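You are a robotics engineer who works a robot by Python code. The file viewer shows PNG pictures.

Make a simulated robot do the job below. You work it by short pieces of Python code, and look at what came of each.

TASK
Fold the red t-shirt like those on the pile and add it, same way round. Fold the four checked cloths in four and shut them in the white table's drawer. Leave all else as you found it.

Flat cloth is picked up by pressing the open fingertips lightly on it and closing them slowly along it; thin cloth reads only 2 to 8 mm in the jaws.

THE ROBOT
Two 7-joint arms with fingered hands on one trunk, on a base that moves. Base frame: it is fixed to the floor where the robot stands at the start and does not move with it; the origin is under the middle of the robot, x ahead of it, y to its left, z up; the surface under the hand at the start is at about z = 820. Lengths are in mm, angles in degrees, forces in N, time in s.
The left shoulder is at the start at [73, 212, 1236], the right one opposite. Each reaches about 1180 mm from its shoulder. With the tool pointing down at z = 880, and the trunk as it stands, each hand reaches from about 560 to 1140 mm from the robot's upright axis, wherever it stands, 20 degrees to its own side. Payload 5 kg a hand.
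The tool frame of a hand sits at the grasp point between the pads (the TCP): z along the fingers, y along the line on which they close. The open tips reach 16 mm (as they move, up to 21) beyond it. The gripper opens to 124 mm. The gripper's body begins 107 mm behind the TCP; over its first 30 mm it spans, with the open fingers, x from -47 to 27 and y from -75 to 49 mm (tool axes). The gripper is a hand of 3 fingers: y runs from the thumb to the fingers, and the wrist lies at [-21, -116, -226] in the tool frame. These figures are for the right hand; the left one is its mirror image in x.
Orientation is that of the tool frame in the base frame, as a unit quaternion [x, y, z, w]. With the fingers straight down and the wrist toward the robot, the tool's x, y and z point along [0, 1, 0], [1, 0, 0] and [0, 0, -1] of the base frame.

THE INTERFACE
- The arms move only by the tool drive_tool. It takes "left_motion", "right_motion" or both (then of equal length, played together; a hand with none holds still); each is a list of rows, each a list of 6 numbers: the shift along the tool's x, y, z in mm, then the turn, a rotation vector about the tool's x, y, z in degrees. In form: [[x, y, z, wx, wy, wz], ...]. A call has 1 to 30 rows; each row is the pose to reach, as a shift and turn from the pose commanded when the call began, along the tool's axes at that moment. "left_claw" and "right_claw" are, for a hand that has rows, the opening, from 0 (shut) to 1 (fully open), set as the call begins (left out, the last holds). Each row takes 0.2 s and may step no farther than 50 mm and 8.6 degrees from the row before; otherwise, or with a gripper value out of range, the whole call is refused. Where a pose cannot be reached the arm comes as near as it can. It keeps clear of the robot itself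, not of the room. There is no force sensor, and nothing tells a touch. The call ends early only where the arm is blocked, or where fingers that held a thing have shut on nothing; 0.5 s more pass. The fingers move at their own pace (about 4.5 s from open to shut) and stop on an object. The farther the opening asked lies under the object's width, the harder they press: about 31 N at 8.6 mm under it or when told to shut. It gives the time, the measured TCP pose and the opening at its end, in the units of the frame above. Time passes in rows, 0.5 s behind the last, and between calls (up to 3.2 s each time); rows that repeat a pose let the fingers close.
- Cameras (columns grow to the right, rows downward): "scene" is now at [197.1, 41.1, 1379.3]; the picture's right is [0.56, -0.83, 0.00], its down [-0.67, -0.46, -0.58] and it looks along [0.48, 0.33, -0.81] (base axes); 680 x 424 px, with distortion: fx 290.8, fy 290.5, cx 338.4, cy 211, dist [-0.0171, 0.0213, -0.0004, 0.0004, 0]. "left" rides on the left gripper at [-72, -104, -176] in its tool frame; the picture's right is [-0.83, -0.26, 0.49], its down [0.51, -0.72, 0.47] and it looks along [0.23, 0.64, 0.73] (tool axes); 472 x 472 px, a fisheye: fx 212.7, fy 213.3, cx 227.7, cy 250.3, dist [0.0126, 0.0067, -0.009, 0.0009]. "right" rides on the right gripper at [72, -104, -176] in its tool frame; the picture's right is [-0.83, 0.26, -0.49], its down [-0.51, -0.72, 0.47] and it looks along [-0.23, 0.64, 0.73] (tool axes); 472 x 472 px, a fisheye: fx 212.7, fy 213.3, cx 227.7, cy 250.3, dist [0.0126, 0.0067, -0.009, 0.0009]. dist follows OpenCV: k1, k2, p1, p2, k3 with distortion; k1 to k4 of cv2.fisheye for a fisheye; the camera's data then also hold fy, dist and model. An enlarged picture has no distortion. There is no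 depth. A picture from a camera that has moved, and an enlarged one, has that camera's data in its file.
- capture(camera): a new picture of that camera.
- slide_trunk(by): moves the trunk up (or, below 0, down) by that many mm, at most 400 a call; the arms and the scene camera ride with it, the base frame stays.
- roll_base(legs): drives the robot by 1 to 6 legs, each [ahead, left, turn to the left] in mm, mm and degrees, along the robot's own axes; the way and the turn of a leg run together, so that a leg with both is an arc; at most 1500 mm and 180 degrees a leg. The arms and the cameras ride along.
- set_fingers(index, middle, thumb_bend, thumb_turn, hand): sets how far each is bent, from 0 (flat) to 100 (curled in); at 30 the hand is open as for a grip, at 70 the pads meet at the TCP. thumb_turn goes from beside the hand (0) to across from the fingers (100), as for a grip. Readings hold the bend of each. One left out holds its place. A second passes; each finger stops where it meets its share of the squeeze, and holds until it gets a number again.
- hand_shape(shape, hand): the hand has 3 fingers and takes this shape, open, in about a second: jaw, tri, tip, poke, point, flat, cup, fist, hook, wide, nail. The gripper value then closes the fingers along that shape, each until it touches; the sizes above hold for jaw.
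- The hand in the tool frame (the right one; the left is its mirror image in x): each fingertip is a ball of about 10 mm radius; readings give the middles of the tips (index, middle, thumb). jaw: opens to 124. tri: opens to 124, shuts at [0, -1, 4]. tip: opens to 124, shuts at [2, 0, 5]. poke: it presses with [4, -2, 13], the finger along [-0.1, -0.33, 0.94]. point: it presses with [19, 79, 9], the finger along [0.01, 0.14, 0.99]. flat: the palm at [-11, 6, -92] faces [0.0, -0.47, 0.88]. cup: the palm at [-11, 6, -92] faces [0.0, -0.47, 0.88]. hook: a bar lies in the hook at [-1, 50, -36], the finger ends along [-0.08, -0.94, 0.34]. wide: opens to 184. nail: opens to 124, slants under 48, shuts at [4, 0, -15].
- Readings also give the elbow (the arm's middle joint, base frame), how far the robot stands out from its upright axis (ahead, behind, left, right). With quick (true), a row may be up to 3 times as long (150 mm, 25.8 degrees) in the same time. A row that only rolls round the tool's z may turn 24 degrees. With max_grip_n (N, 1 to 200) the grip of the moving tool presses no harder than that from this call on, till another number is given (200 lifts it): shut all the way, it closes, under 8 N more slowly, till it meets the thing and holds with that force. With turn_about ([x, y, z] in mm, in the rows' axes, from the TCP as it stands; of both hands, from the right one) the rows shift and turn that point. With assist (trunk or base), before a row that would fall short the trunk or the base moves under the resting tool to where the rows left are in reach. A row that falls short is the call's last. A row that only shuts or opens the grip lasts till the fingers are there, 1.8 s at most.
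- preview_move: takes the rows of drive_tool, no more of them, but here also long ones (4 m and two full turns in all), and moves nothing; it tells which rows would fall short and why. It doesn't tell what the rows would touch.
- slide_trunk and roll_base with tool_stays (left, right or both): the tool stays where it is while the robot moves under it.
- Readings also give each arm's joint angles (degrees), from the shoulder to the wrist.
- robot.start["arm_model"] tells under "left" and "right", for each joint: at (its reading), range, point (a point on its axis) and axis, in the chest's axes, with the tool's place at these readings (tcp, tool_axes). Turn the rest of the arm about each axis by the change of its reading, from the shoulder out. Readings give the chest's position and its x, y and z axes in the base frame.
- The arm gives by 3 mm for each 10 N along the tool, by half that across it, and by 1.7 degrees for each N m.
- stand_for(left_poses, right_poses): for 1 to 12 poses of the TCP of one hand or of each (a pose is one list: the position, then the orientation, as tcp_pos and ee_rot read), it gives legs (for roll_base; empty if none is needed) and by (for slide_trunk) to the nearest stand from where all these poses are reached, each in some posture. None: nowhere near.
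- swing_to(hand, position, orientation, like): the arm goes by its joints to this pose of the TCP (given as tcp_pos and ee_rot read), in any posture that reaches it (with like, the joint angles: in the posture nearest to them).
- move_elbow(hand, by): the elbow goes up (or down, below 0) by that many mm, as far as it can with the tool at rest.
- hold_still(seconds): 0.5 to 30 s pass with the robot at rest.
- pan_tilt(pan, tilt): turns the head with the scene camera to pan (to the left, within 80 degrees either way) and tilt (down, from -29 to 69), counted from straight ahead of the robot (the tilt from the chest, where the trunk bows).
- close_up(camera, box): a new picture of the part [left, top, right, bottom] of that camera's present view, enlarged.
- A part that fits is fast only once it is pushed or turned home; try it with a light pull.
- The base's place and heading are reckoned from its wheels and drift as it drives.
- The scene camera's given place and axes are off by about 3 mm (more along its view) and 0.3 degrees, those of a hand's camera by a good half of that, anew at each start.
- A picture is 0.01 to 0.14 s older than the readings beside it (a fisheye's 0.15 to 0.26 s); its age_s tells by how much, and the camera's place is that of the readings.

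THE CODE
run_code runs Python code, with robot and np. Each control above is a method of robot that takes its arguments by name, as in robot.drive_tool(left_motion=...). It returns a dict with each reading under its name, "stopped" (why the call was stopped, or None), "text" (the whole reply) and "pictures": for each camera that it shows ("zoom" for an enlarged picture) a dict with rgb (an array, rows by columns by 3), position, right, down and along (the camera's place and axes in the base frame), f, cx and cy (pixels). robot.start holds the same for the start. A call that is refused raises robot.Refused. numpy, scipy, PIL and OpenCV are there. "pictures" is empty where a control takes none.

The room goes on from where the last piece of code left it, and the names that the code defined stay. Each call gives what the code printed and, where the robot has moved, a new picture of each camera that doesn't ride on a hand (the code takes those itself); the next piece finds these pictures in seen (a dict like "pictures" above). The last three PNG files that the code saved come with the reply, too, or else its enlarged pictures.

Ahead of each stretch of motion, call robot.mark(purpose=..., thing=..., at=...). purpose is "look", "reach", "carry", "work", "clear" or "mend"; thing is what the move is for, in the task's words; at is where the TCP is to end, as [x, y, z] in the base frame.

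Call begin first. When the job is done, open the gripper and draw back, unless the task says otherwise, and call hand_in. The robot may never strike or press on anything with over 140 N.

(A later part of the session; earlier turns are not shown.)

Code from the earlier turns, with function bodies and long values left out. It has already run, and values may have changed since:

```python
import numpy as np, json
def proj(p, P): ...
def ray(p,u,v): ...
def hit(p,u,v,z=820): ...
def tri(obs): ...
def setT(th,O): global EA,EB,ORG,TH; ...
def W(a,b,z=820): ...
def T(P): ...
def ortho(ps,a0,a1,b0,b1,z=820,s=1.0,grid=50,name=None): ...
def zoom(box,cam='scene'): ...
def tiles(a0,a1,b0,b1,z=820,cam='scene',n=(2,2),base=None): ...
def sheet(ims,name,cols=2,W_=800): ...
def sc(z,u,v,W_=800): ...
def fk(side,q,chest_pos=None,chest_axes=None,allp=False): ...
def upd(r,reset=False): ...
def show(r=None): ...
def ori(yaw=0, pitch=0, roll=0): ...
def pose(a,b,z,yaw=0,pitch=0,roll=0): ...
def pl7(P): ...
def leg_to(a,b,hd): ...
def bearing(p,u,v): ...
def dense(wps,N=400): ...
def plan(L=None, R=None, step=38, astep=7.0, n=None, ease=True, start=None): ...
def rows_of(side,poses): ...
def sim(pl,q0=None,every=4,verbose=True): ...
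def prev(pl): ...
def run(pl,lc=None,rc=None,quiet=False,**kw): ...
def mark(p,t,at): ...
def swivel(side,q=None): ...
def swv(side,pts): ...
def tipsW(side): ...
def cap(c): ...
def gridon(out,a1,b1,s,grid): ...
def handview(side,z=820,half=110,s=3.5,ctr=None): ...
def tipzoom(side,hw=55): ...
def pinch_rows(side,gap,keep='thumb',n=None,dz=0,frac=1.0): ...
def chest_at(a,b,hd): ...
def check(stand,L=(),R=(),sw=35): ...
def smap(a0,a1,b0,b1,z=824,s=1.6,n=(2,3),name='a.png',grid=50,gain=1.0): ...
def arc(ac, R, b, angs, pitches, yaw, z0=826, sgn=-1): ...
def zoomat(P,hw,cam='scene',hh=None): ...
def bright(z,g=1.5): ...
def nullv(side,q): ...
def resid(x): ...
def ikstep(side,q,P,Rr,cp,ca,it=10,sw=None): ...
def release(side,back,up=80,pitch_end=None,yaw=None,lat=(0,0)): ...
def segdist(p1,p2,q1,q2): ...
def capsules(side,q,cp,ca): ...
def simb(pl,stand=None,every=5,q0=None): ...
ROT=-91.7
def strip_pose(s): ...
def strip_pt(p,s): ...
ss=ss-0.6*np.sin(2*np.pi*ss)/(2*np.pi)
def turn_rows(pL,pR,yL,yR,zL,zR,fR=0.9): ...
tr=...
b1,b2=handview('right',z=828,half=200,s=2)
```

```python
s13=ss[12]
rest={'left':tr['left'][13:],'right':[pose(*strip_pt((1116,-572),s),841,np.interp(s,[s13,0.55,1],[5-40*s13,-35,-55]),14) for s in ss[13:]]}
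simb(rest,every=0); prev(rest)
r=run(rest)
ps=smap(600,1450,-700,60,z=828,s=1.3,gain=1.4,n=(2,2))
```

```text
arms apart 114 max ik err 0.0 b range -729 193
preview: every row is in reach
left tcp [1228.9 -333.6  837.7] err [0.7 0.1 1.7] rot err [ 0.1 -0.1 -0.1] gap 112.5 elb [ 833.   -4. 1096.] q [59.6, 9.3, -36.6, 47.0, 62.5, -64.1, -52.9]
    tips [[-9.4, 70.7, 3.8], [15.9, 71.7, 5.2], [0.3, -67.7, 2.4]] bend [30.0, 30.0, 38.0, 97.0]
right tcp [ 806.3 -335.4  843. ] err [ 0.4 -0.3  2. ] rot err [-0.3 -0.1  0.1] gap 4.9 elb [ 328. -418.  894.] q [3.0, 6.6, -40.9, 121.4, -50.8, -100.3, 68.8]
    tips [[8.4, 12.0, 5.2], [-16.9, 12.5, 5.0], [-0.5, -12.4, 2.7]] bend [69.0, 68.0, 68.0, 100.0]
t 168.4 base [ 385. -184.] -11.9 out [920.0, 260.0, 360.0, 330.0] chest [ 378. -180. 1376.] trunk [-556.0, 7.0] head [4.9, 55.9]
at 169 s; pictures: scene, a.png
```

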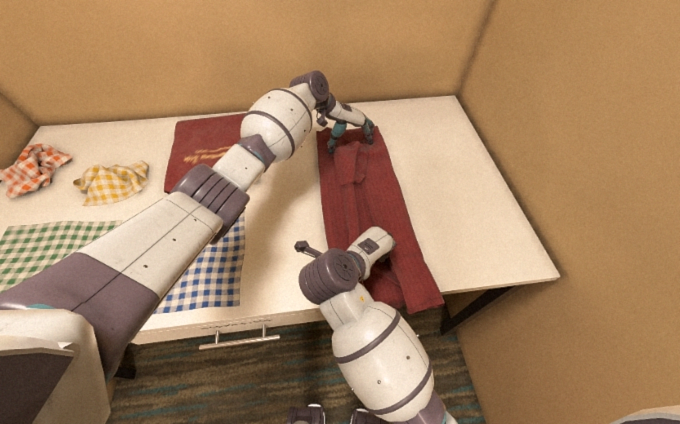

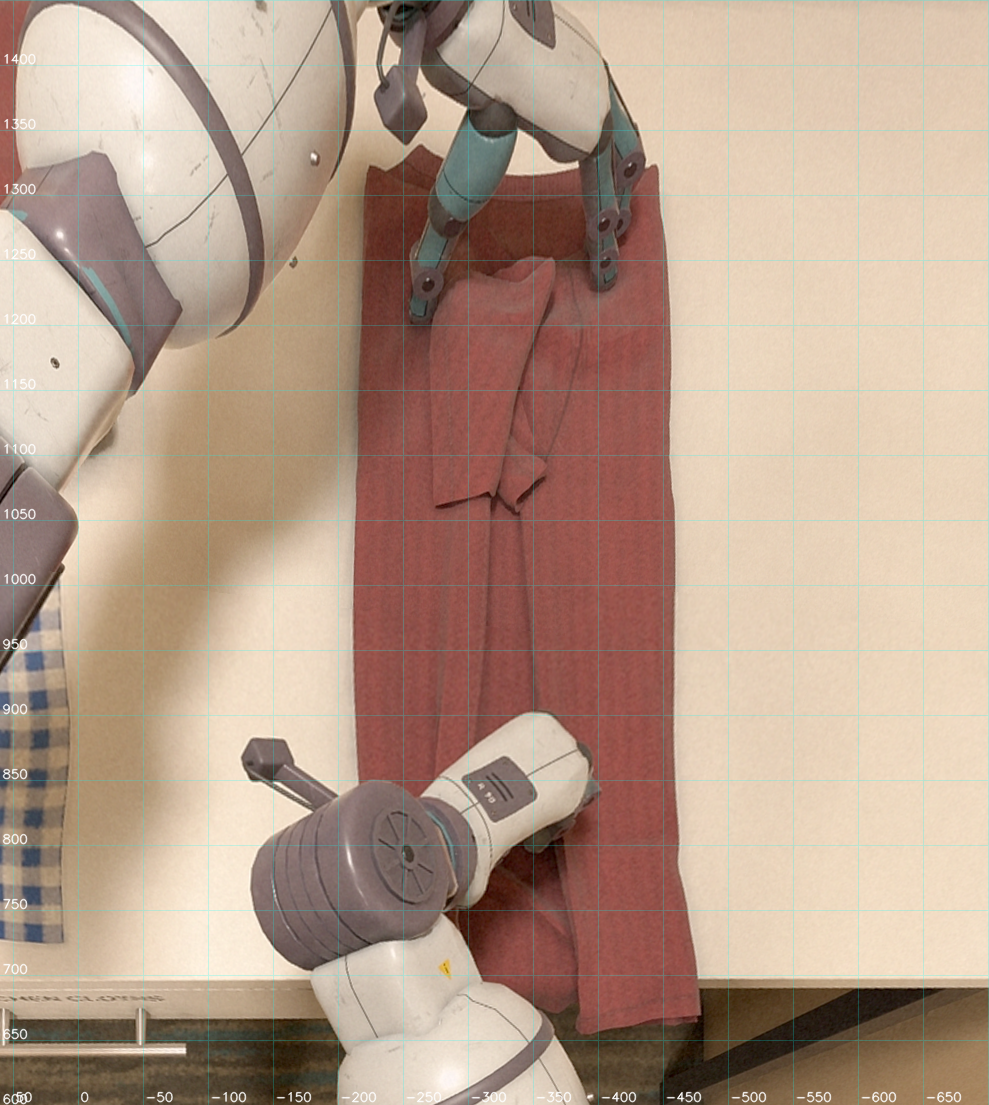

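```python
mark('reach','red t-shirt',pose(1230,-235,900))
pl_=plan(L=[pose(1228,-333,885,-76,1),pose(1225,-270,930,-55,2),pose(1225,-215,925,-30,2)],R=[pose(808,-337,890,-54,14),pose(1000,-450,945,-10,8),pose(1215,-450,925,22,2)])
simb(pl_,every=5); prev(pl_)
r=run(pl_,lc=0.38,rc=0.38)
ps=smap(600,1450,-640,-40,z=830,s=1.4,gain=1.4,n=(3,2))
sheet([bright(tipzoom('left',150)),bright(tipzoom('right',150)),bright(zoomat(W(720,-340,825),70))],'b.png',W_=750)
```

```text
0  l tcp[1228 -334  847] elb[ 835    3 1099] q[ 60  10 -38  48  64 -64 -51] e0 r tcp[ 806 -335  852] elb[ 370 -480  902] q[  10   13  -48  122  -44 -108   75] e0 d 115
5  l tcp[1228 -331  895] elb[ 839   26 1105] q[ 61  13 -40  56  63 -66 -43] e0 r tcp[ 814 -342  901] elb[ 386 -493  905] q[  12   14  -46  128  -40 -109   67] e0 d 135
10  l tcp[1226 -295  925] elb[ 829   78 1095] q[ 58  19 -40  68  57 -65 -26] e0 r tcp[ 920 -421  938] elb[ 440 -594  947] q[ 21  24 -33 126  -8 -92  49] e0 d 220
15  l tcp[1225 -251  930] elb[ 808  117 1078] q[ 54  23 -38  77  47 -64  -7] e0 r tcp[1067 -450  944] elb[ 547 -650 1018] q[ 39  29 -35 105  23 -73  27] e0 d 169
20  l tcp[1225 -226  927] elb[ 792  129 1063] q[ 51  24 -36  81  38 -66   6] e0 r tcp[1170 -450  934] elb[ 636 -626 1064] q[ 51  24 -38  82  39 -65   4] e0 d 144
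24  l tcp[1225 -215  925] elb[ 786  131 1057] q[ 50  24 -35  82  33 -67  11] e0 r tcp[1215 -450  925] elb[ 677 -600 1087] q[ 57  19 -38  69  46 -63  -9] e0 d 148
arms apart 115 max ik err 0.0 b range -720 201
preview: every row is in reach
left tcp [1226.  -215.9  924.3] err [ 1.  -0.9 -0.7] rot err [-0.  -0.1  0.2] gap 46.4 elb [ 779.  117. 1044.] q [47.9, 22.0, -31.3, 82.1, 31.6, -68.1, 8.6]
    tips [[-7.3, 33.6, 4.7], [15.4, 32.6, 5.6], [-0.4, -34.3, 4.0]] bend [55.0, 55.0, 55.0, 100.0]
right tcp [1216.  -450.   924.1] err [ 1.   0.  -0.9] rot err [ 0.1 -0.1  0.2] gap 44.5 elb [ 677. -568. 1066.] q [53.6, 14.8, -29.6, 69.1, 40.0, -66.3, -13.1]
    tips [[8.3, 32.6, 5.8], [-16.3, 32.6, 4.8], [0.0, -34.0, 2.6]] bend [55.0, 55.0, 56.0, 100.0]
t 174.4 base [ 385. -184.] -11.9 out [940.0, 260.0, 460.0, 410.0] chest [ 378. -181. 1376.] trunk [-556.0, 7.0] head [4.9, 55.9]
at 174 s; pictures: scene, a.png, b.png
```

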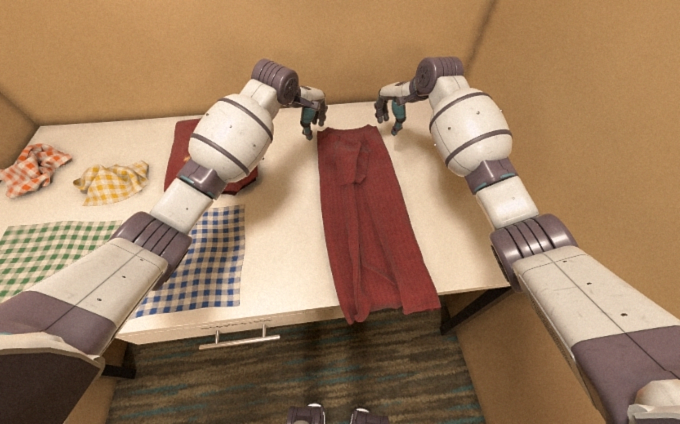

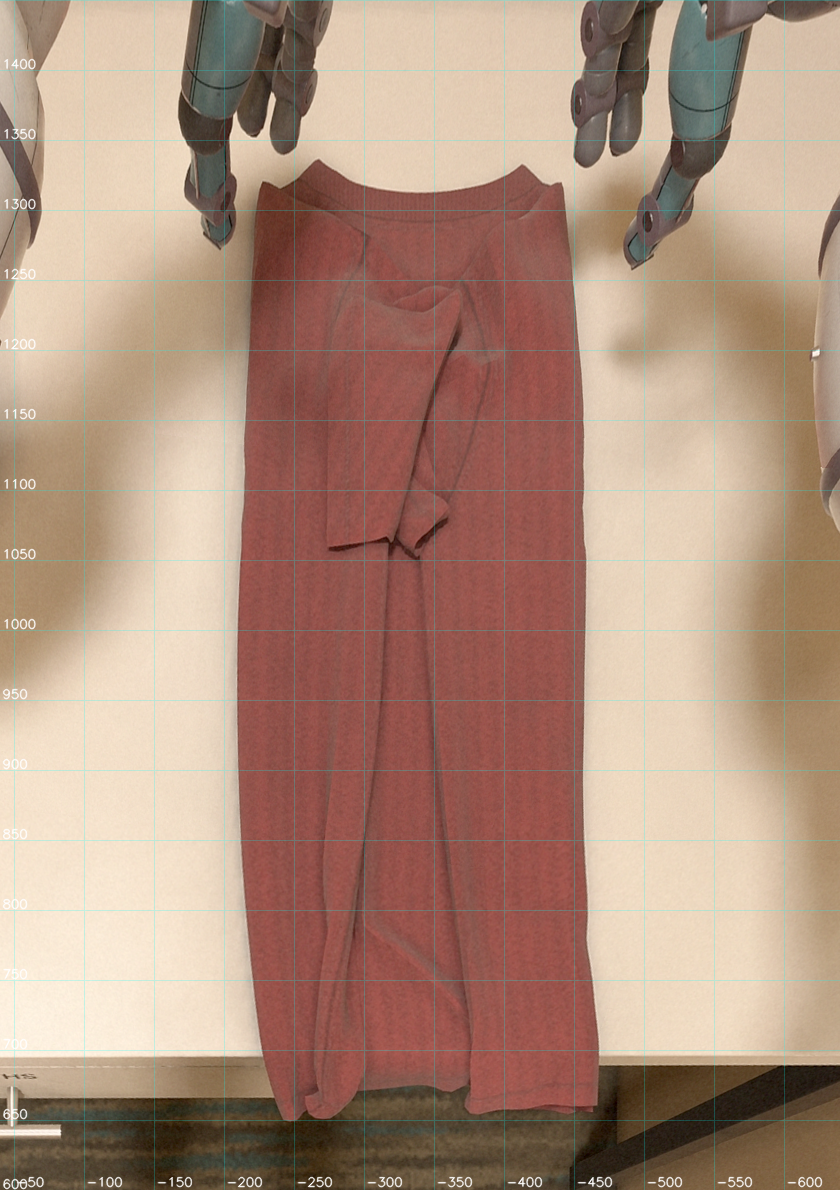

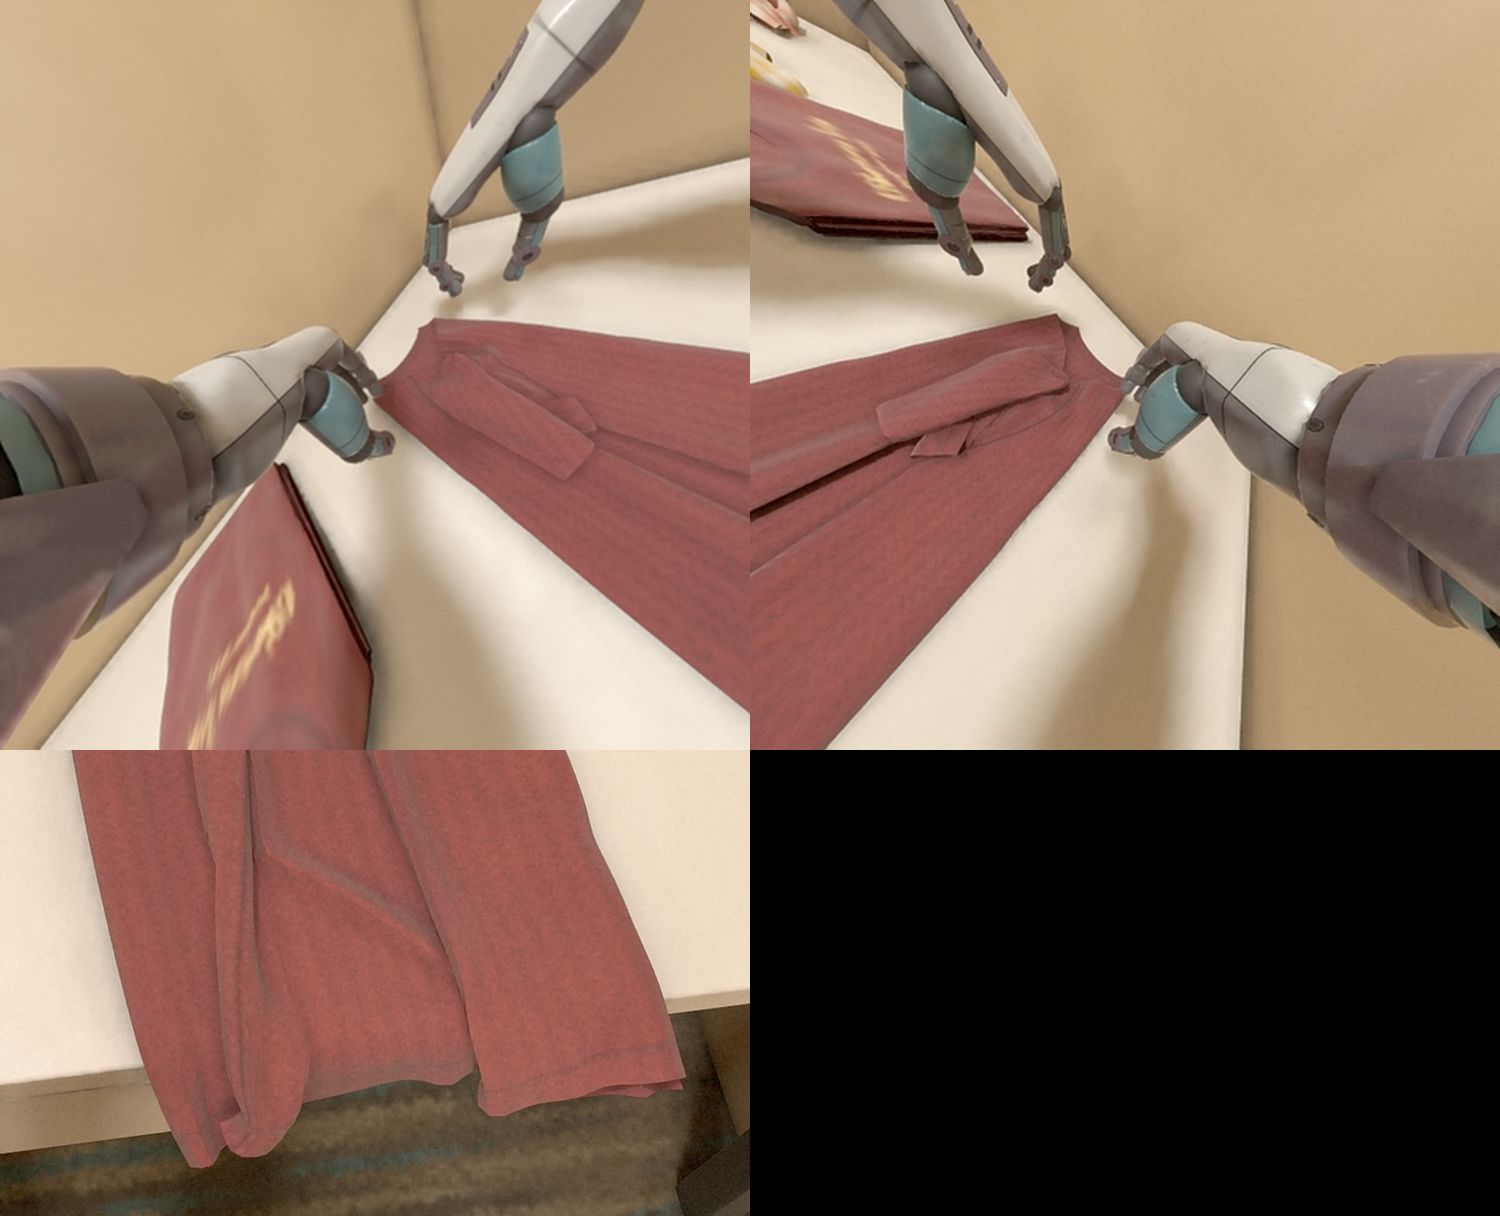

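```python
mark('work','red t-shirt',pose(1200,-228,837))
pl_=plan(L=[pose(1203,-250,885,-17,1),pose(1200,-256,860,-15,1)],R=[pose(1203,-418,885,16,1),pose(1200,-413,860,15,1)],n=14)
simb(pl_,every=0); prev(pl_)
run(pl_,lc=0.95,rc=0.95,quiet=True)
r=run(plan(L=[pose(1200,-256,836.5,-15,1)],R=[pose(1200,-413,838,15,1)],n=4))
zA=zoomat(W(1200,-335,830),70)
r=run(plan(L=[pose(1200,-228,836.5,-15,1)],R=[pose(1200,-441,838,15,1)],n=6,ease=False))
sheet([bright(zA),bright(zoomat(W(1200,-335,830),70)),bright(tipzoom('left',130)),bright(tipzoom('right',130))],'b.png',W_=750)
```

```text
arms apart 33 max ik err 0.0 b range -669 199
preview: every row is in reach
left tcp [1199.8 -256.2  838.3] err [-0.2 -0.2  1.8] rot err [-0.1  0.  -0.2] gap 115.1 elb [ 745.   66. 1005.] q [42.7, 15.1, -33.0, 79.0, 13.0, -67.2, 27.4]
    tips [[-9.5, 67.7, 5.6], [16.5, 69.3, 5.5], [-0.6, -70.5, 2.0]] bend [32.0, 32.0, 34.0, 98.0]
right tcp [1200.7 -412.9  839.7] err [0.7 0.1 1.7] rot err [-0.2  0.1  0.2] gap 113.6 elb [ 654. -536. 1029.] q [48.0, 11.7, -31.3, 67.8, 30.5, -60.2, -3.8]
    tips [[8.4, 67.8, 5.1], [-16.2, 69.1, 4.3], [-1.5, -71.1, 2.3]] bend [32.0, 32.0, 34.0, 98.0]
t 179.4 base [ 385. -184.] -11.9 out [940.0, 260.0, 410.0, 380.0] chest [ 376. -180. 1376.] trunk [-556.0, 7.0] head [4.9, 55.9]
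left tcp [1200.2 -228.8  838. ] err [ 0.2 -0.8  1.5] rot err [-0.3 -0.1 -0. ] gap 115.1 elb [ 742.   91. 1004.] q [41.9, 18.0, -32.8, 81.0, 15.1, -66.6, 26.9]
    tips [[-7.9, 68.2, 5.1], [15.9, 68.2, 4.4], [0.6, -67.4, 2.9]] bend [32.0, 32.0, 33.0, 98.0]
right tcp [1201.3 -438.7  840.8] err [1.3 2.3 2.8] rot err [-0.3 -0.1  0. ] gap 112.1 elb [ 652. -549. 1032.] q [48.4, 13.2, -30.4, 67.4, 32.5, -60.0, -6.1]
    tips [[7.5, 64.3, 6.1], [-16.6, 68.1, 4.9], [-0.4, -65.6, 3.3]] bend [33.0, 32.0, 36.0, 97.0]
t 181.0 base [ 385. -184.] -11.9 out [940.0, 260.0, 430.0, 390.0] chest [ 378. -180. 1376.] trunk [-556.0, 7.0] head [4.9, 55.9]
at 181 s; pictures: scene, b.png
```

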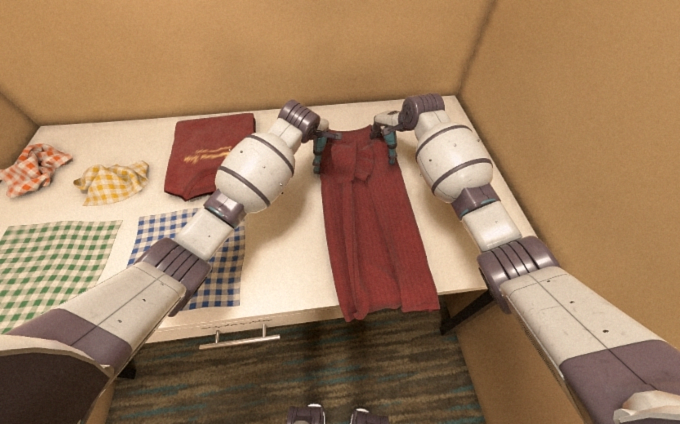

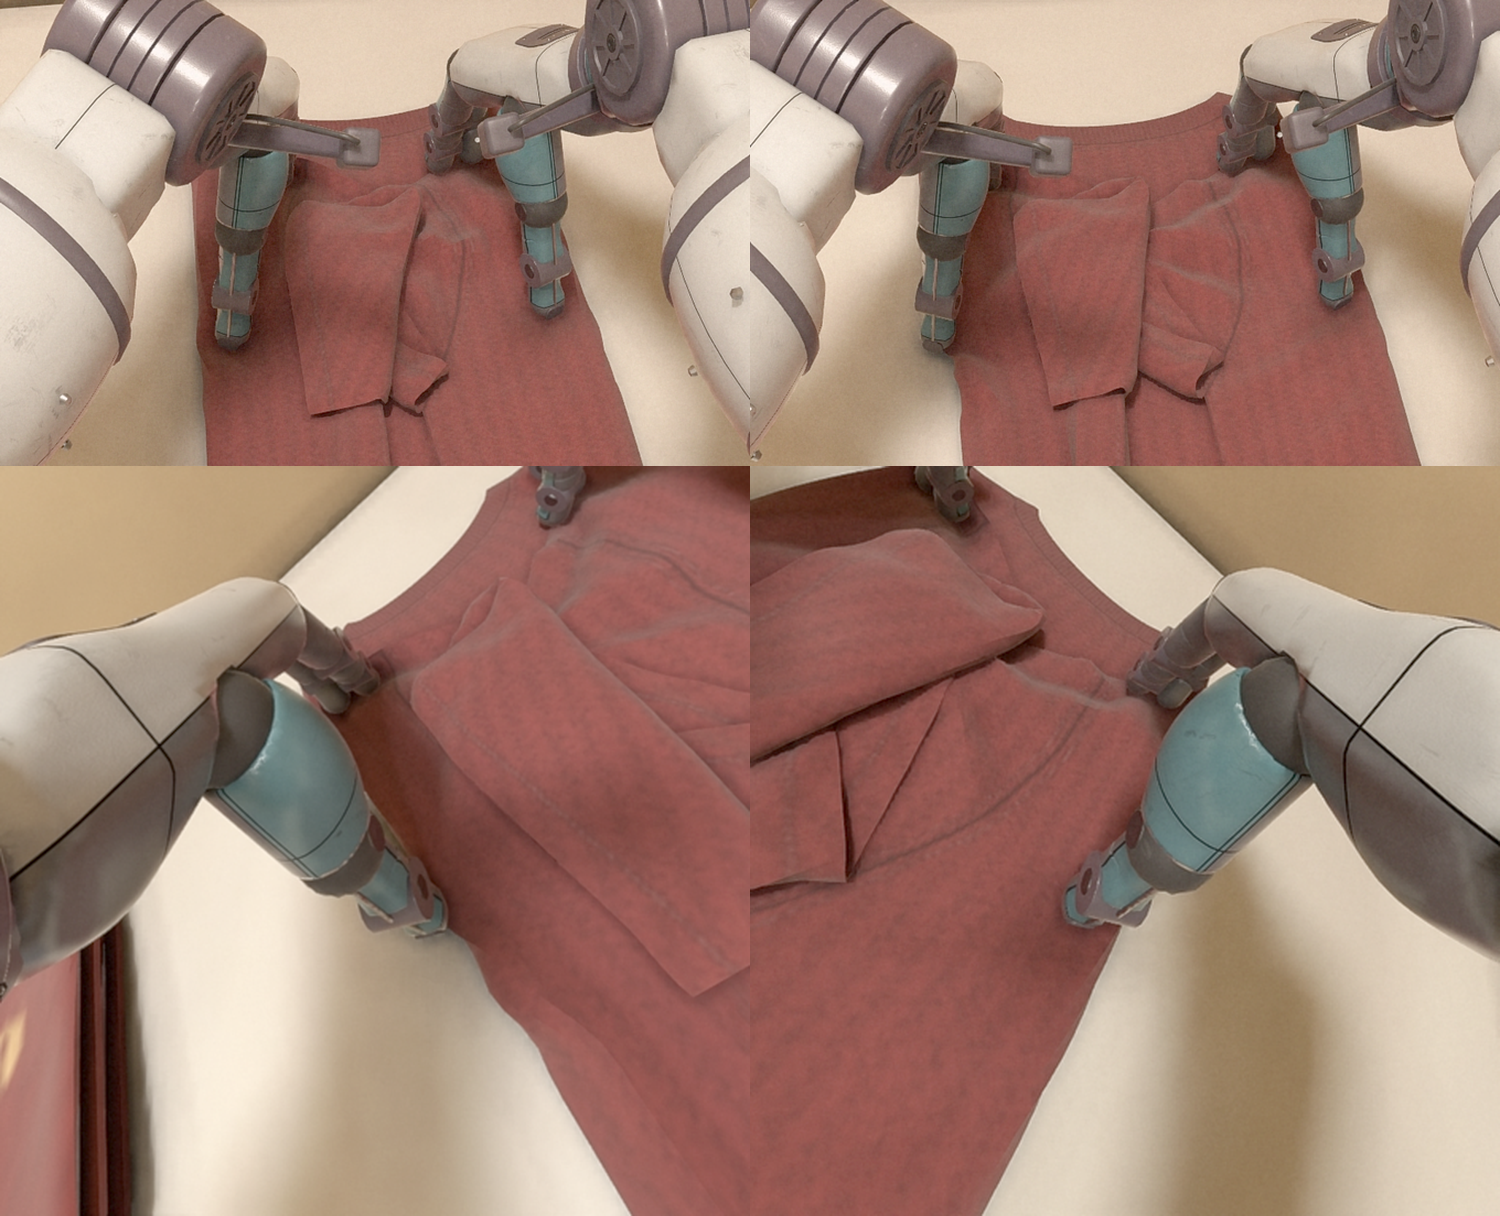

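```python
pl_=plan(L=[pose(1200,-227,865,-16,1),pose(1235,-205,915,-28,2)],R=[pose(1200,-442,866,16,1),pose(1235,-460,915,22,2)],n=12)
r=run(pl_,quiet=True)
ps=smap(600,1450,-600,-80,z=830,s=1.5,gain=1.4,n=(3,2))
```

```text
at 188 s; pictures: scene, a.png
```

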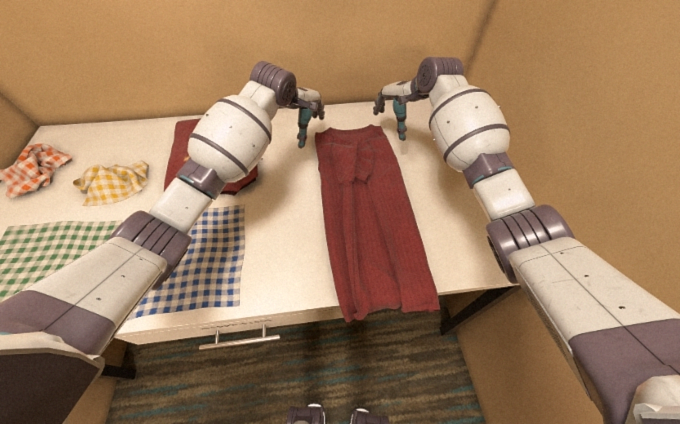

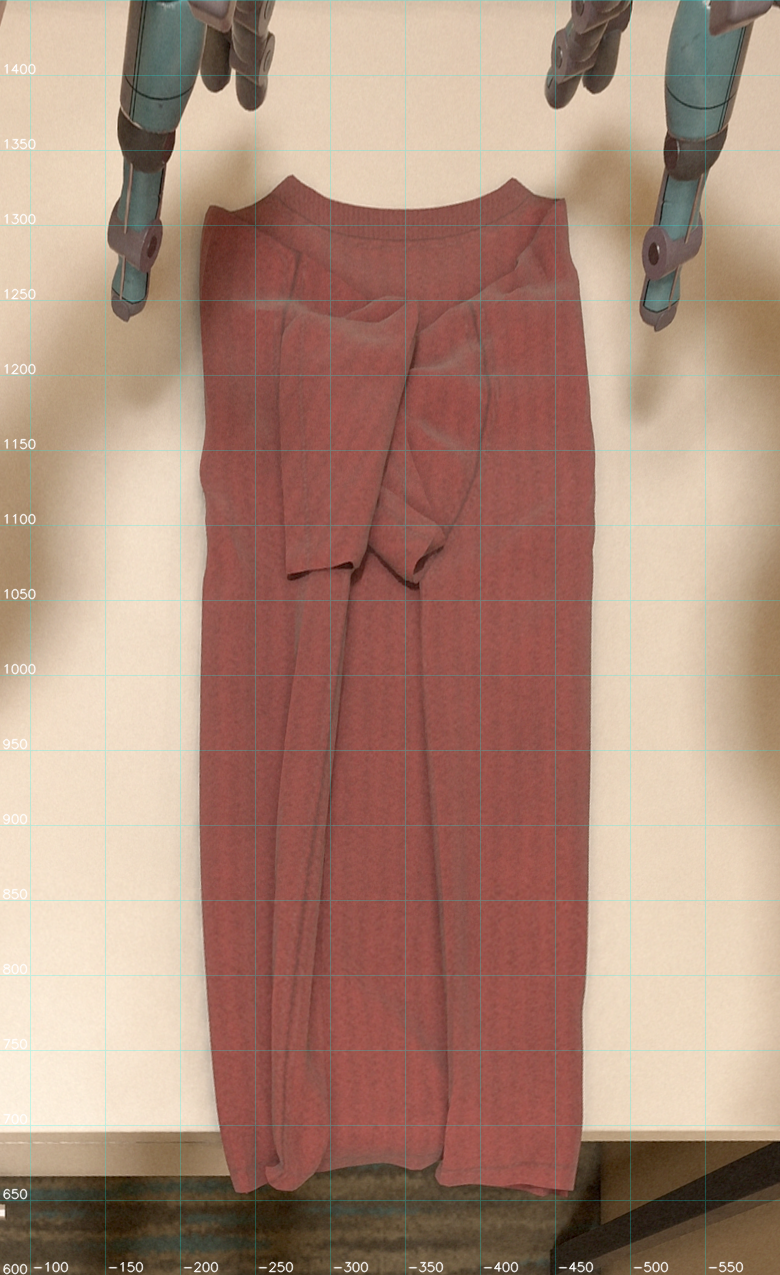

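```python
mark('reach','red t-shirt',pose(1290,-234,837))
pl_=plan(L=[pose(1270,-225,895,-16,2),pose(1288,-234,866,-8,2)],R=[pose(1272,-448,895,14,2),pose(1292,-440,866,6,2)],n=14)
simb(pl_,every=13); prev(pl_)
r=run(pl_,lc=0.31,rc=0.31)
a1,a2=handview('left',z=830,half=80,s=5); b1,b2=handview('right',z=830,half=80,s=5); sheet([bright(a1),bright(b1),bright(a2),bright(b2)],'b.png',W_=700)
```

```text
0  l tcp[1237 -206  914] elb[ 786  127 1055] q[ 49  24 -35  80  32 -66  13] e0 r tcp[1237 -459  914] elb[ 694 -585 1095] q[ 58  17 -37  63  46 -61 -12] e0 d 165
13  l tcp[1288 -234  866] elb[ 795   40 1049] q[ 51  13 -32  66  12 -64  29] e0 r tcp[1292 -440  866] elb[ 730 -513 1101] q[ 60   7 -34  48  30 -53   2] e0 d 50
arms apart 50 max ik err 0.0 b range -655 197
preview: every row is in reach
left tcp [1288.4 -233.8  865.3] err [ 0.4  0.2 -0.7] rot err [ 0.3  0.1 -0.2] gap 37.6 elb [ 795.   37. 1048.] q [51.3, 12.8, -31.5, 65.8, 12.0, -64.5, 29.1]
    tips [[-8.2, 27.5, 5.0], [16.1, 29.2, 5.2], [-0.2, -30.4, 3.6]] bend [58.0, 58.0, 57.0, 100.0]
right tcp [1292.3 -440.2  865. ] err [ 0.3 -0.2 -1. ] rot err [0.2 0.3 0.1] gap 36.9 elb [ 730. -502. 1096.] q [59.6, 5.7, -30.2, 47.6, 26.9, -54.0, -0.3]
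    tips [[9.0, 28.2, 4.9], [-14.6, 28.6, 4.8], [0.2, -29.3, 3.5]] bend [57.0, 58.0, 58.0, 100.0]
t 190.9 base [ 385. -184.] -11.9 out [1020.0, 260.0, 390.0, 330.0] chest [ 379. -180. 1376.] trunk [-556.0, 7.0] head [4.9, 55.9]
at 191 s; pictures: scene, b.png
```

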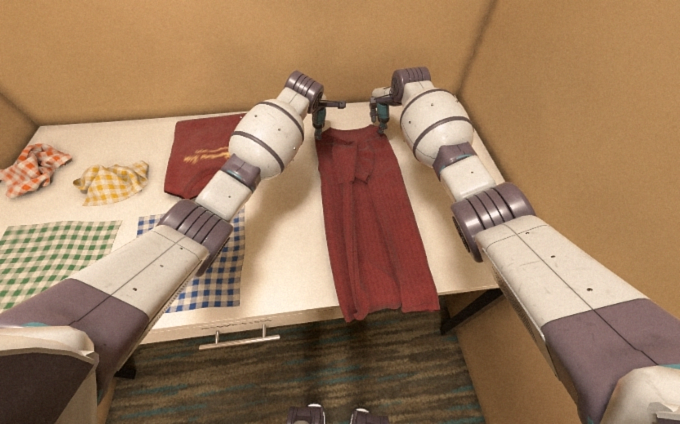

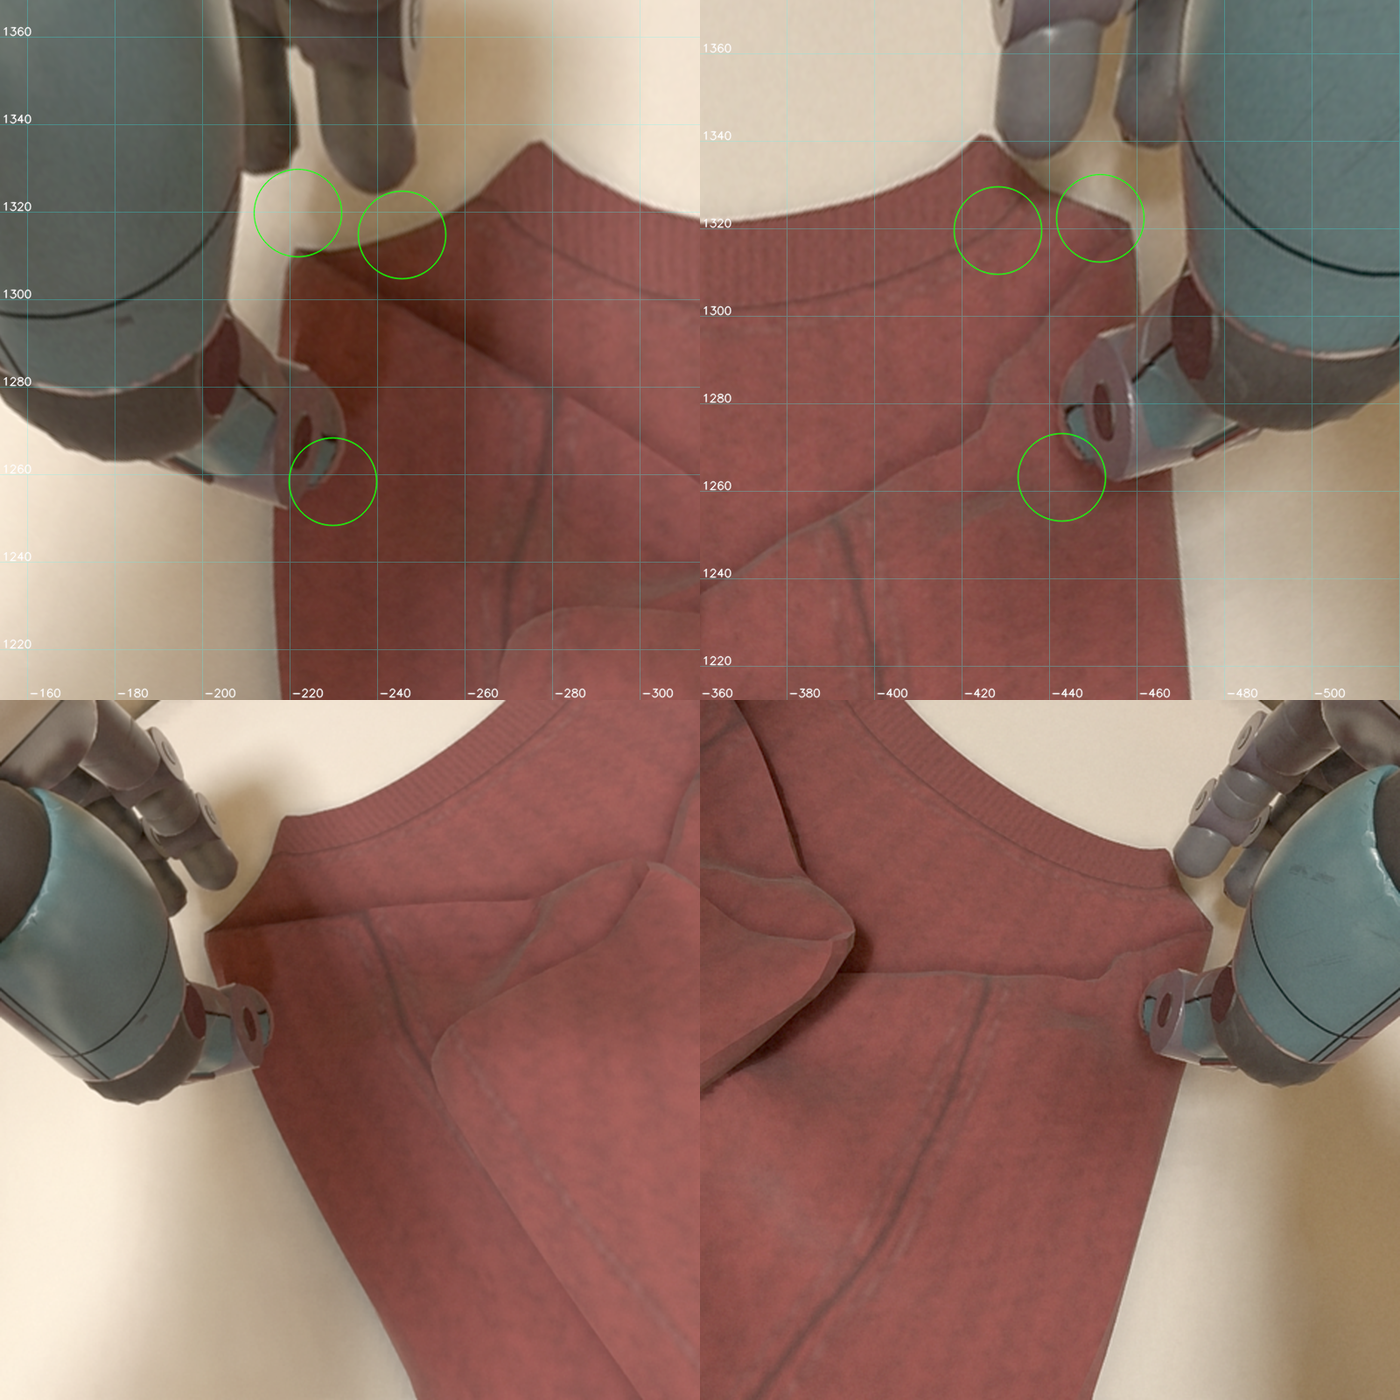

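```python
run(plan(L=[pose(1281,-236,835,-8,1.5)],R=[pose(1287,-443,836.5,6,1.5)],n=4),lc=0.345,rc=0.345)
r=run({'left':pinch_rows('left',42,keep='thumb',n=10),'right':pinch_rows('right',42,keep='thumb',n=10)},lc=0,rc=0)
mark('work','red t-shirt',pose(680,-232,852))
r=run(plan(L=[pose(1252,-231,885,-8,4)],R=[pose(1258,-447,885,6,4)],n=4),quiet=True)
sheet([bright(tipzoom('left',100)),bright(tipzoom('right',100)),bright(zoomat(W(1240,-340,860),50))],'a.png',W_=700)
```

```text
left tcp [1280.8 -236.9  838.9] err [-0.2 -0.9  3.9] rot err [ 0.4  0.1 -0.1] gap 41.8 elb [ 789.   31. 1043.] q [50.3, 12.0, -31.7, 63.5, 11.4, -62.5, 29.2]
    tips [[-8.4, 31.2, 5.1], [16.2, 30.8, 5.3], [1.4, -30.2, 3.0]] bend [56.0, 56.0, 56.0, 100.0]
right tcp [1287.3 -442.3  841.2] err [0.3 0.7 4.7] rot err [ 0.4 -0.1  0.1] gap 41.4 elb [ 730. -497. 1096.] q [59.3, 5.0, -30.3, 44.3, 27.0, -51.9, -1.5]
    tips [[8.9, 31.2, 4.8], [-15.0, 31.1, 5.5], [-0.2, -31.2, 3.0]] bend [56.0, 56.0, 56.0, 100.0]
t 192.1 base [ 385. -184.] -11.9 out [1020.0, 260.0, 380.0, 320.0] chest [ 376. -180. 1377.] trunk [-556.0, 7.0] head [4.9, 55.9]
left tcp [1262.  -235.2  839.7] err [-0.1 -1.8  4.7] rot err [ 0.  -0.  -0.1] gap 0.0 elb [ 776.   44. 1029.] q [47.9, 13.2, -31.5, 68.6, 10.6, -64.2, 30.3]
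    tips [[-8.6, 4.1, 5.7], [15.7, 5.5, 5.2], [1.5, -11.8, 3.4]] bend [69.0, 71.0, 69.0, 100.0]
right tcp [1268.1 -444.   841.8] err [-0.   0.9  5.3] rot err [0.2 0.  0.1] gap 0.0 elb [ 709. -510. 1074.] q [56.1, 7.1, -30.2, 51.5, 26.1, -54.4, 0.4]
    tips [[8.3, 6.5, 6.6], [-16.5, 5.4, 5.5], [-0.2, -12.6, 4.0]] bend [69.0, 71.0, 69.0, 100.0]
t 194.7 base [ 385. -184.] -12.0 out [980.0, 260.0, 390.0, 340.0] chest [ 377. -180. 1376.] trunk [-556.0, 7.0] head [4.9, 55.9]
at 197 s; pictures: scene, a.png
```

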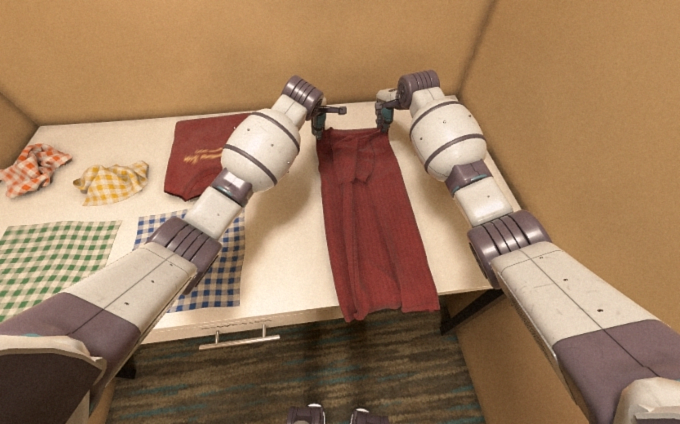

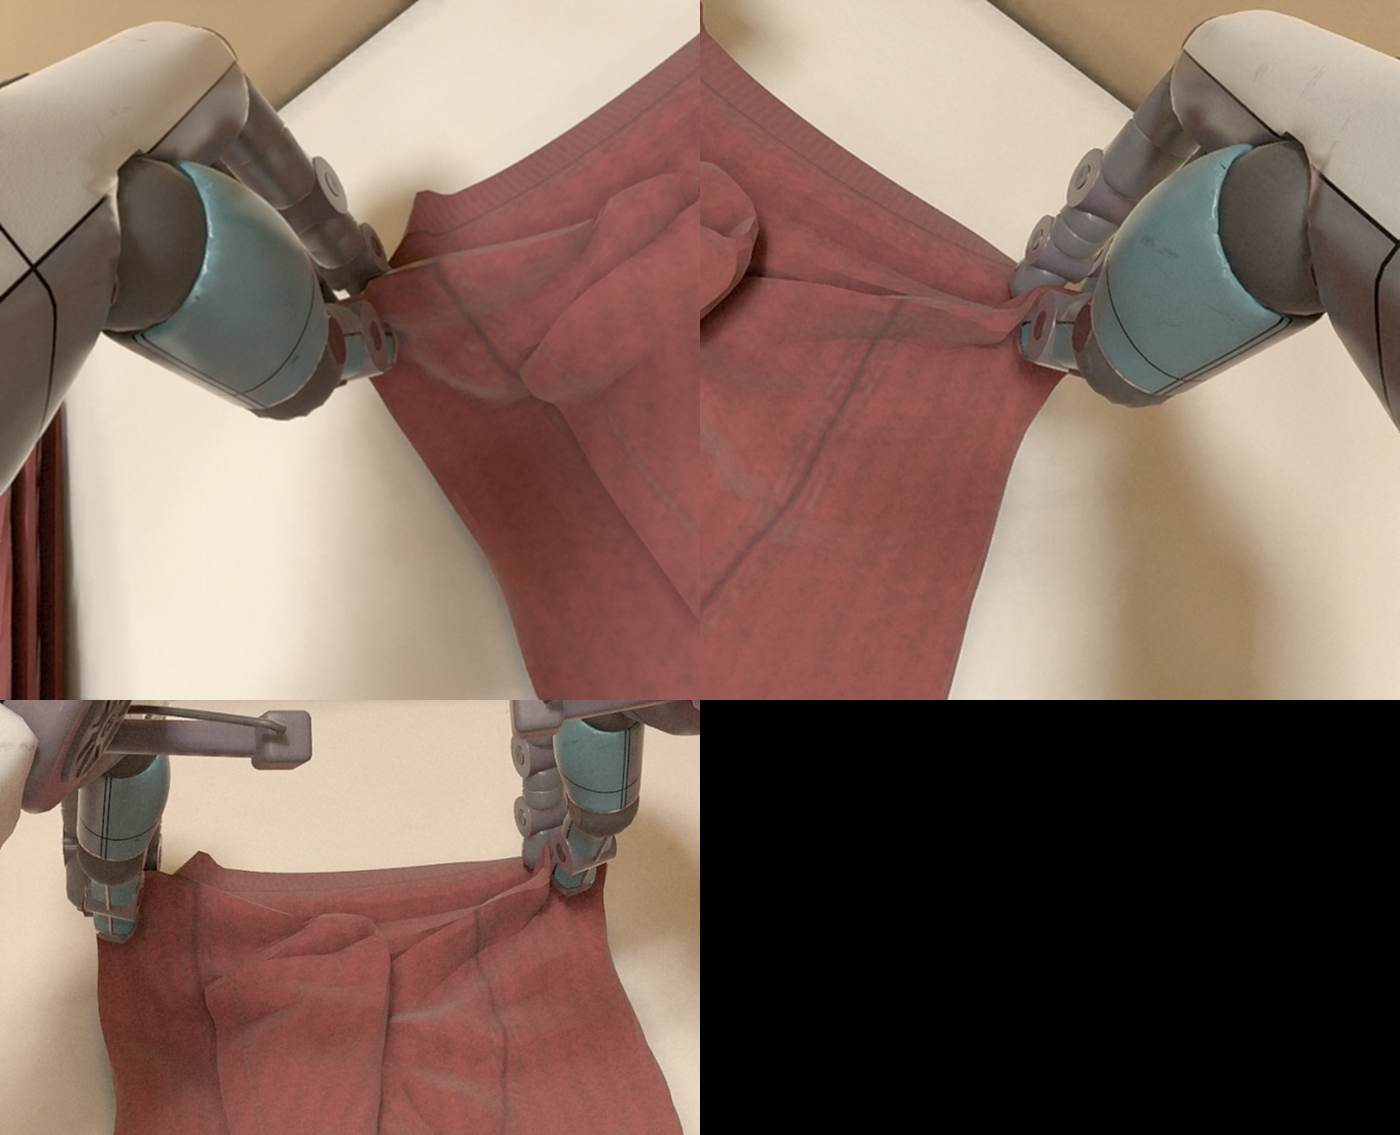

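```python
def two(a,z,p,bL=-230,bR=-448,yL=-8,yR=6,da=5): return pose(a,bL,z,yL,p),pose(a+da,bR,z,yR,p)
wp=[two(1205,945,7),two(1130,1025,11),two(1055,1088,15)]
pl_=plan(L=[w[0] for w in wp],R=[w[1] for w in wp],step=28); simb(pl_,every=6); 
r=run(pl_)
wp2=[two(1055,1088,15),two(985,1120,19),two(925,1092,24),two(830,1005,32),two(740,915,40),two(692,858,48)]
simb({'left':[w[0] for w in wp2],'right':[w[1] for w in wp2]},(135,-195,-10),every=1)
sheet([bright(zoomat(W(1030,-340,950),110)),bright(cap('left'))],'a.png',W_=800)
```

```text
0  l tcp[1247 -231  892] elb[ 772   72 1028] q[ 47  16 -33  79  11 -69  33] e0 r tcp[1253 -447  892] elb[ 689 -559 1073] q[ 55  14 -37  64  30 -57   8] e0 d 62
6  l tcp[1180 -230  974] elb[ 750  106 1014] q[ 43  20 -32  98   8 -80  37] e0 r tcp[1185 -448  974] elb[ 636 -618 1058] q[ 51  22 -36  87  29 -66  16] e0 d 67
12  l tcp[1079 -230 1069] elb[ 729  120 1001] q[ 40  21 -31 119   4 -93  39] e0 r tcp[1084 -448 1069] elb[ 576 -673 1055] q[ 45  31 -32 110  30 -74  23] e0 d 70
15  l tcp[1055 -230 1088] elb[725 118 998] q[ 39  21 -31 123   3 -96  39] e0 r tcp[1060 -448 1088] elb[ 563 -683 1055] q[ 44  32 -31 115  30 -76  25] e0 d 71
arms apart 62 max ik err 0.0 b range -753 190
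left tcp [1055.1 -230.9 1087.6] err [ 0.1 -0.9 -0.4] rot err [ 0.2 -0.1  0. ] gap 0.0 elb [ 727.  120. 1000.] q [39.4, 21.2, -31.4, 123.0, 3.4, -95.9, 39.7]
    tips [[-8.6, 4.1, 5.7], [15.7, 5.5, 5.0], [1.7, -11.8, 3.4]] bend [69.0, 71.0, 69.0, 100.0]
right tcp [1061.  -448.6 1086.1] err [ 1.  -0.6 -1.9] rot err [-0.1 -0.2  0.1] gap 0.0 elb [ 564. -628. 1013.] q [39.5, 24.7, -22.3, 114.9, 26.0, -80.0, 16.5]
    tips [[10.3, 4.8, 5.5], [-16.5, 5.4, 5.5], [0.6, -10.9, 3.7]] bend [69.0, 71.0, 70.0, 100.0]
t 201.4 base [ 385. -184.] -11.9 out [770.0, 260.0, 450.0, 490.0] chest [ 379. -181. 1376.] trunk [-556.0, 7.0] head [4.9, 55.9]
0  l tcp[1055 -230 1088] elb[ 569   58 1089] q[ 57  16 -30  83  11 -73  29] e0 r tcp[1060 -448 1088] elb[ 485 -582 1132] q[ 64  16 -33  71  30 -61  11] e0 d 71
1  l tcp[ 985 -230 1120] elb[ 542   83 1061] q[ 52  18 -30  98   8 -79  33] e0 r tcp[ 990 -448 1120] elb[ 437 -626 1101] q[ 58  22 -32  89  28 -66  17] e0 d 73
2  l tcp[ 925 -230 1092] elb[ 491  106 1016] q[ 43  20 -30 109   1 -78  36] e0 r tcp[ 930 -448 1092] elb[ 372 -655 1059] q[ 48  27 -32 101  24 -62  22] e0 d 76
3  l tcp[ 830 -230 1005] elb[374 144 952] q[ 26  22 -33 119 -17 -67  45] e0 r tcp[ 835 -448 1005] elb[ 241 -677 1001] q[ 30  33 -29 113  12 -48  30] e0 d 80
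4  l tcp[ 740 -230  915] elb[254 174 926] q[ 10  23 -37 120 -41 -55  60] e0 r tcp[ 745 -448  915] elb[ 103 -649  961] q[  9  32 -24 116  -6 -29  36] e0 d 82
5  l tcp[ 692 -230  858] elb[206 194 929] q[  4  25 -42 115 -66 -50  81] e0 r tcp[ 697 -448  858] elb[  17 -559  929] q[ -4  22 -13 112  -6  -9  23] e0 d 84
arms apart 71 max ik err 0.0 b range -747 264
at 202 s; pictures: scene, a.png
```

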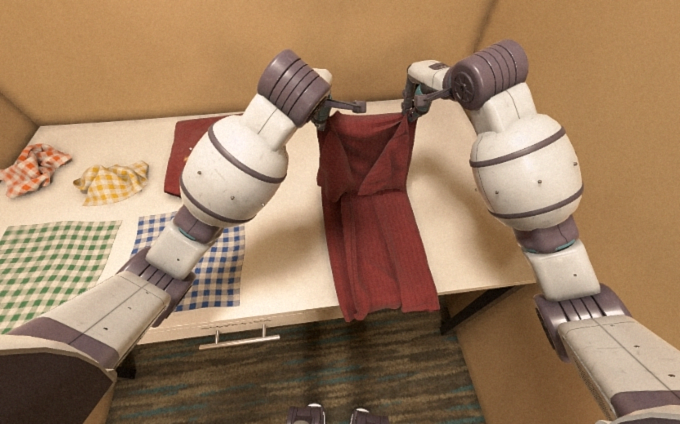

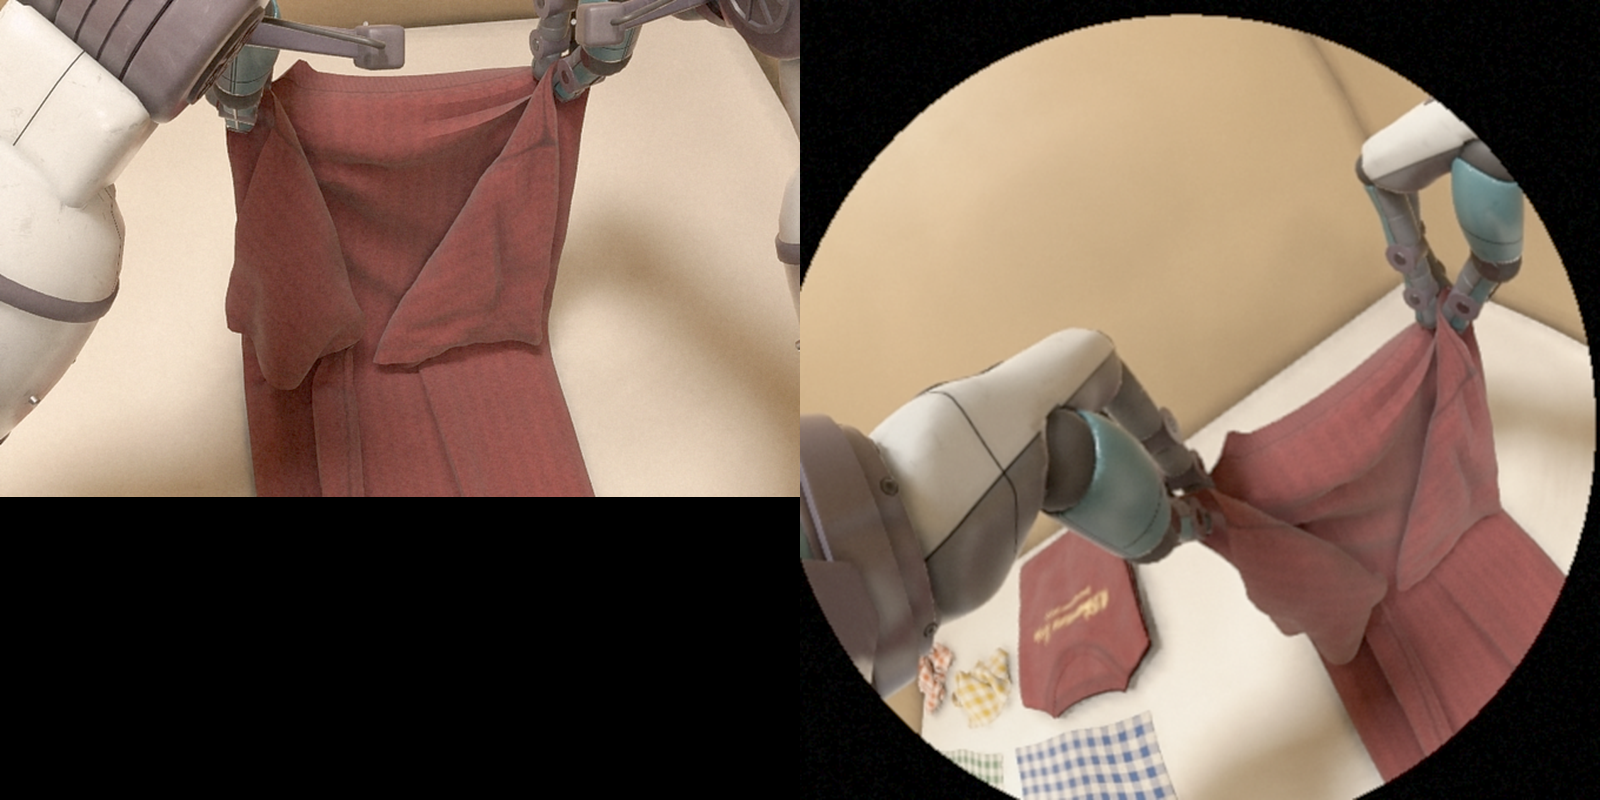

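```python
r=upd(robot.roll_base(legs=[leg_to(135,-195,-10)],tool_stays='both'),True); show(r)
wp=wp2[1:4]
pl_=plan(L=[w[0] for w in wp],R=[w[1] for w in wp],step=26); simb(pl_,every=0)
r=run(pl_)
sheet([bright(zoomat(W(850,-340,900),100)),bright(tipzoom('left',170)),bright(tipzoom('right',170))],'a.png',W_=750)
```

```text
left tcp [1059.8 -234.8 1087.8] err [0. 0. 0.] rot err [0. 0. 0.] gap 0.0 elb [ 574.   54. 1089.] q [57.4, 15.4, -29.7, 82.5, 10.8, -73.3, 29.0]
    tips [[-8.6, 4.1, 5.7], [15.7, 5.5, 5.0], [1.7, -11.8, 3.4]] bend [69.0, 71.0, 69.0, 100.0]
right tcp [1064.4 -451.4 1086.4] err [0. 0. 0.] rot err [0. 0. 0.] gap 0.0 elb [ 489. -556. 1115.] q [61.6, 11.8, -26.2, 70.4, 25.8, -63.6, 5.9]
    tips [[10.3, 4.8, 5.5], [-16.5, 5.4, 5.5], [0.6, -10.9, 3.7]] bend [69.0, 71.0, 70.0, 100.0]
t 207.7 base [ 143. -194.] -10.3 out [1010.0, 260.0, 410.0, 380.0] chest [ 133. -193. 1376.] trunk [-556.0, 7.0] head [4.9, 55.9]
arms apart 70 max ik err 0.0 b range -749 214
left tcp [ 829.7 -228.9 1005.2] err [-0.3  1.1  0.2] rot err [ 0.1 -0.1  0.2] gap 0.0 elb [381. 152. 956.] q [26.0, 23.4, -34.1, 119.8, -16.2, -68.0, 45.8]
    tips [[-8.6, 6.0, 6.8], [15.7, 5.5, 5.0], [1.7, -11.8, 3.4]] bend [69.0, 71.0, 69.0, 100.0]
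right tcp [ 834.4 -447.7 1005.1] err [-0.6  0.3  0.1] rot err [ 0.2 -0.3 -0. ] gap 0.0 elb [ 233. -610.  956.] q [24.3, 23.6, -19.6, 113.4, 14.3, -50.8, 15.5]
    tips [[10.3, 4.8, 5.5], [-16.5, 5.4, 5.5], [0.6, -10.9, 3.7]] bend [69.0, 71.0, 70.0, 100.0]
t 211.7 base [ 143. -194.] -10.3 out [770.0, 260.0, 470.0, 480.0] chest [ 132. -193. 1376.] trunk [-556.0, 7.0] head [4.9, 55.9]
at 212 s; pictures: scene, a.png
```

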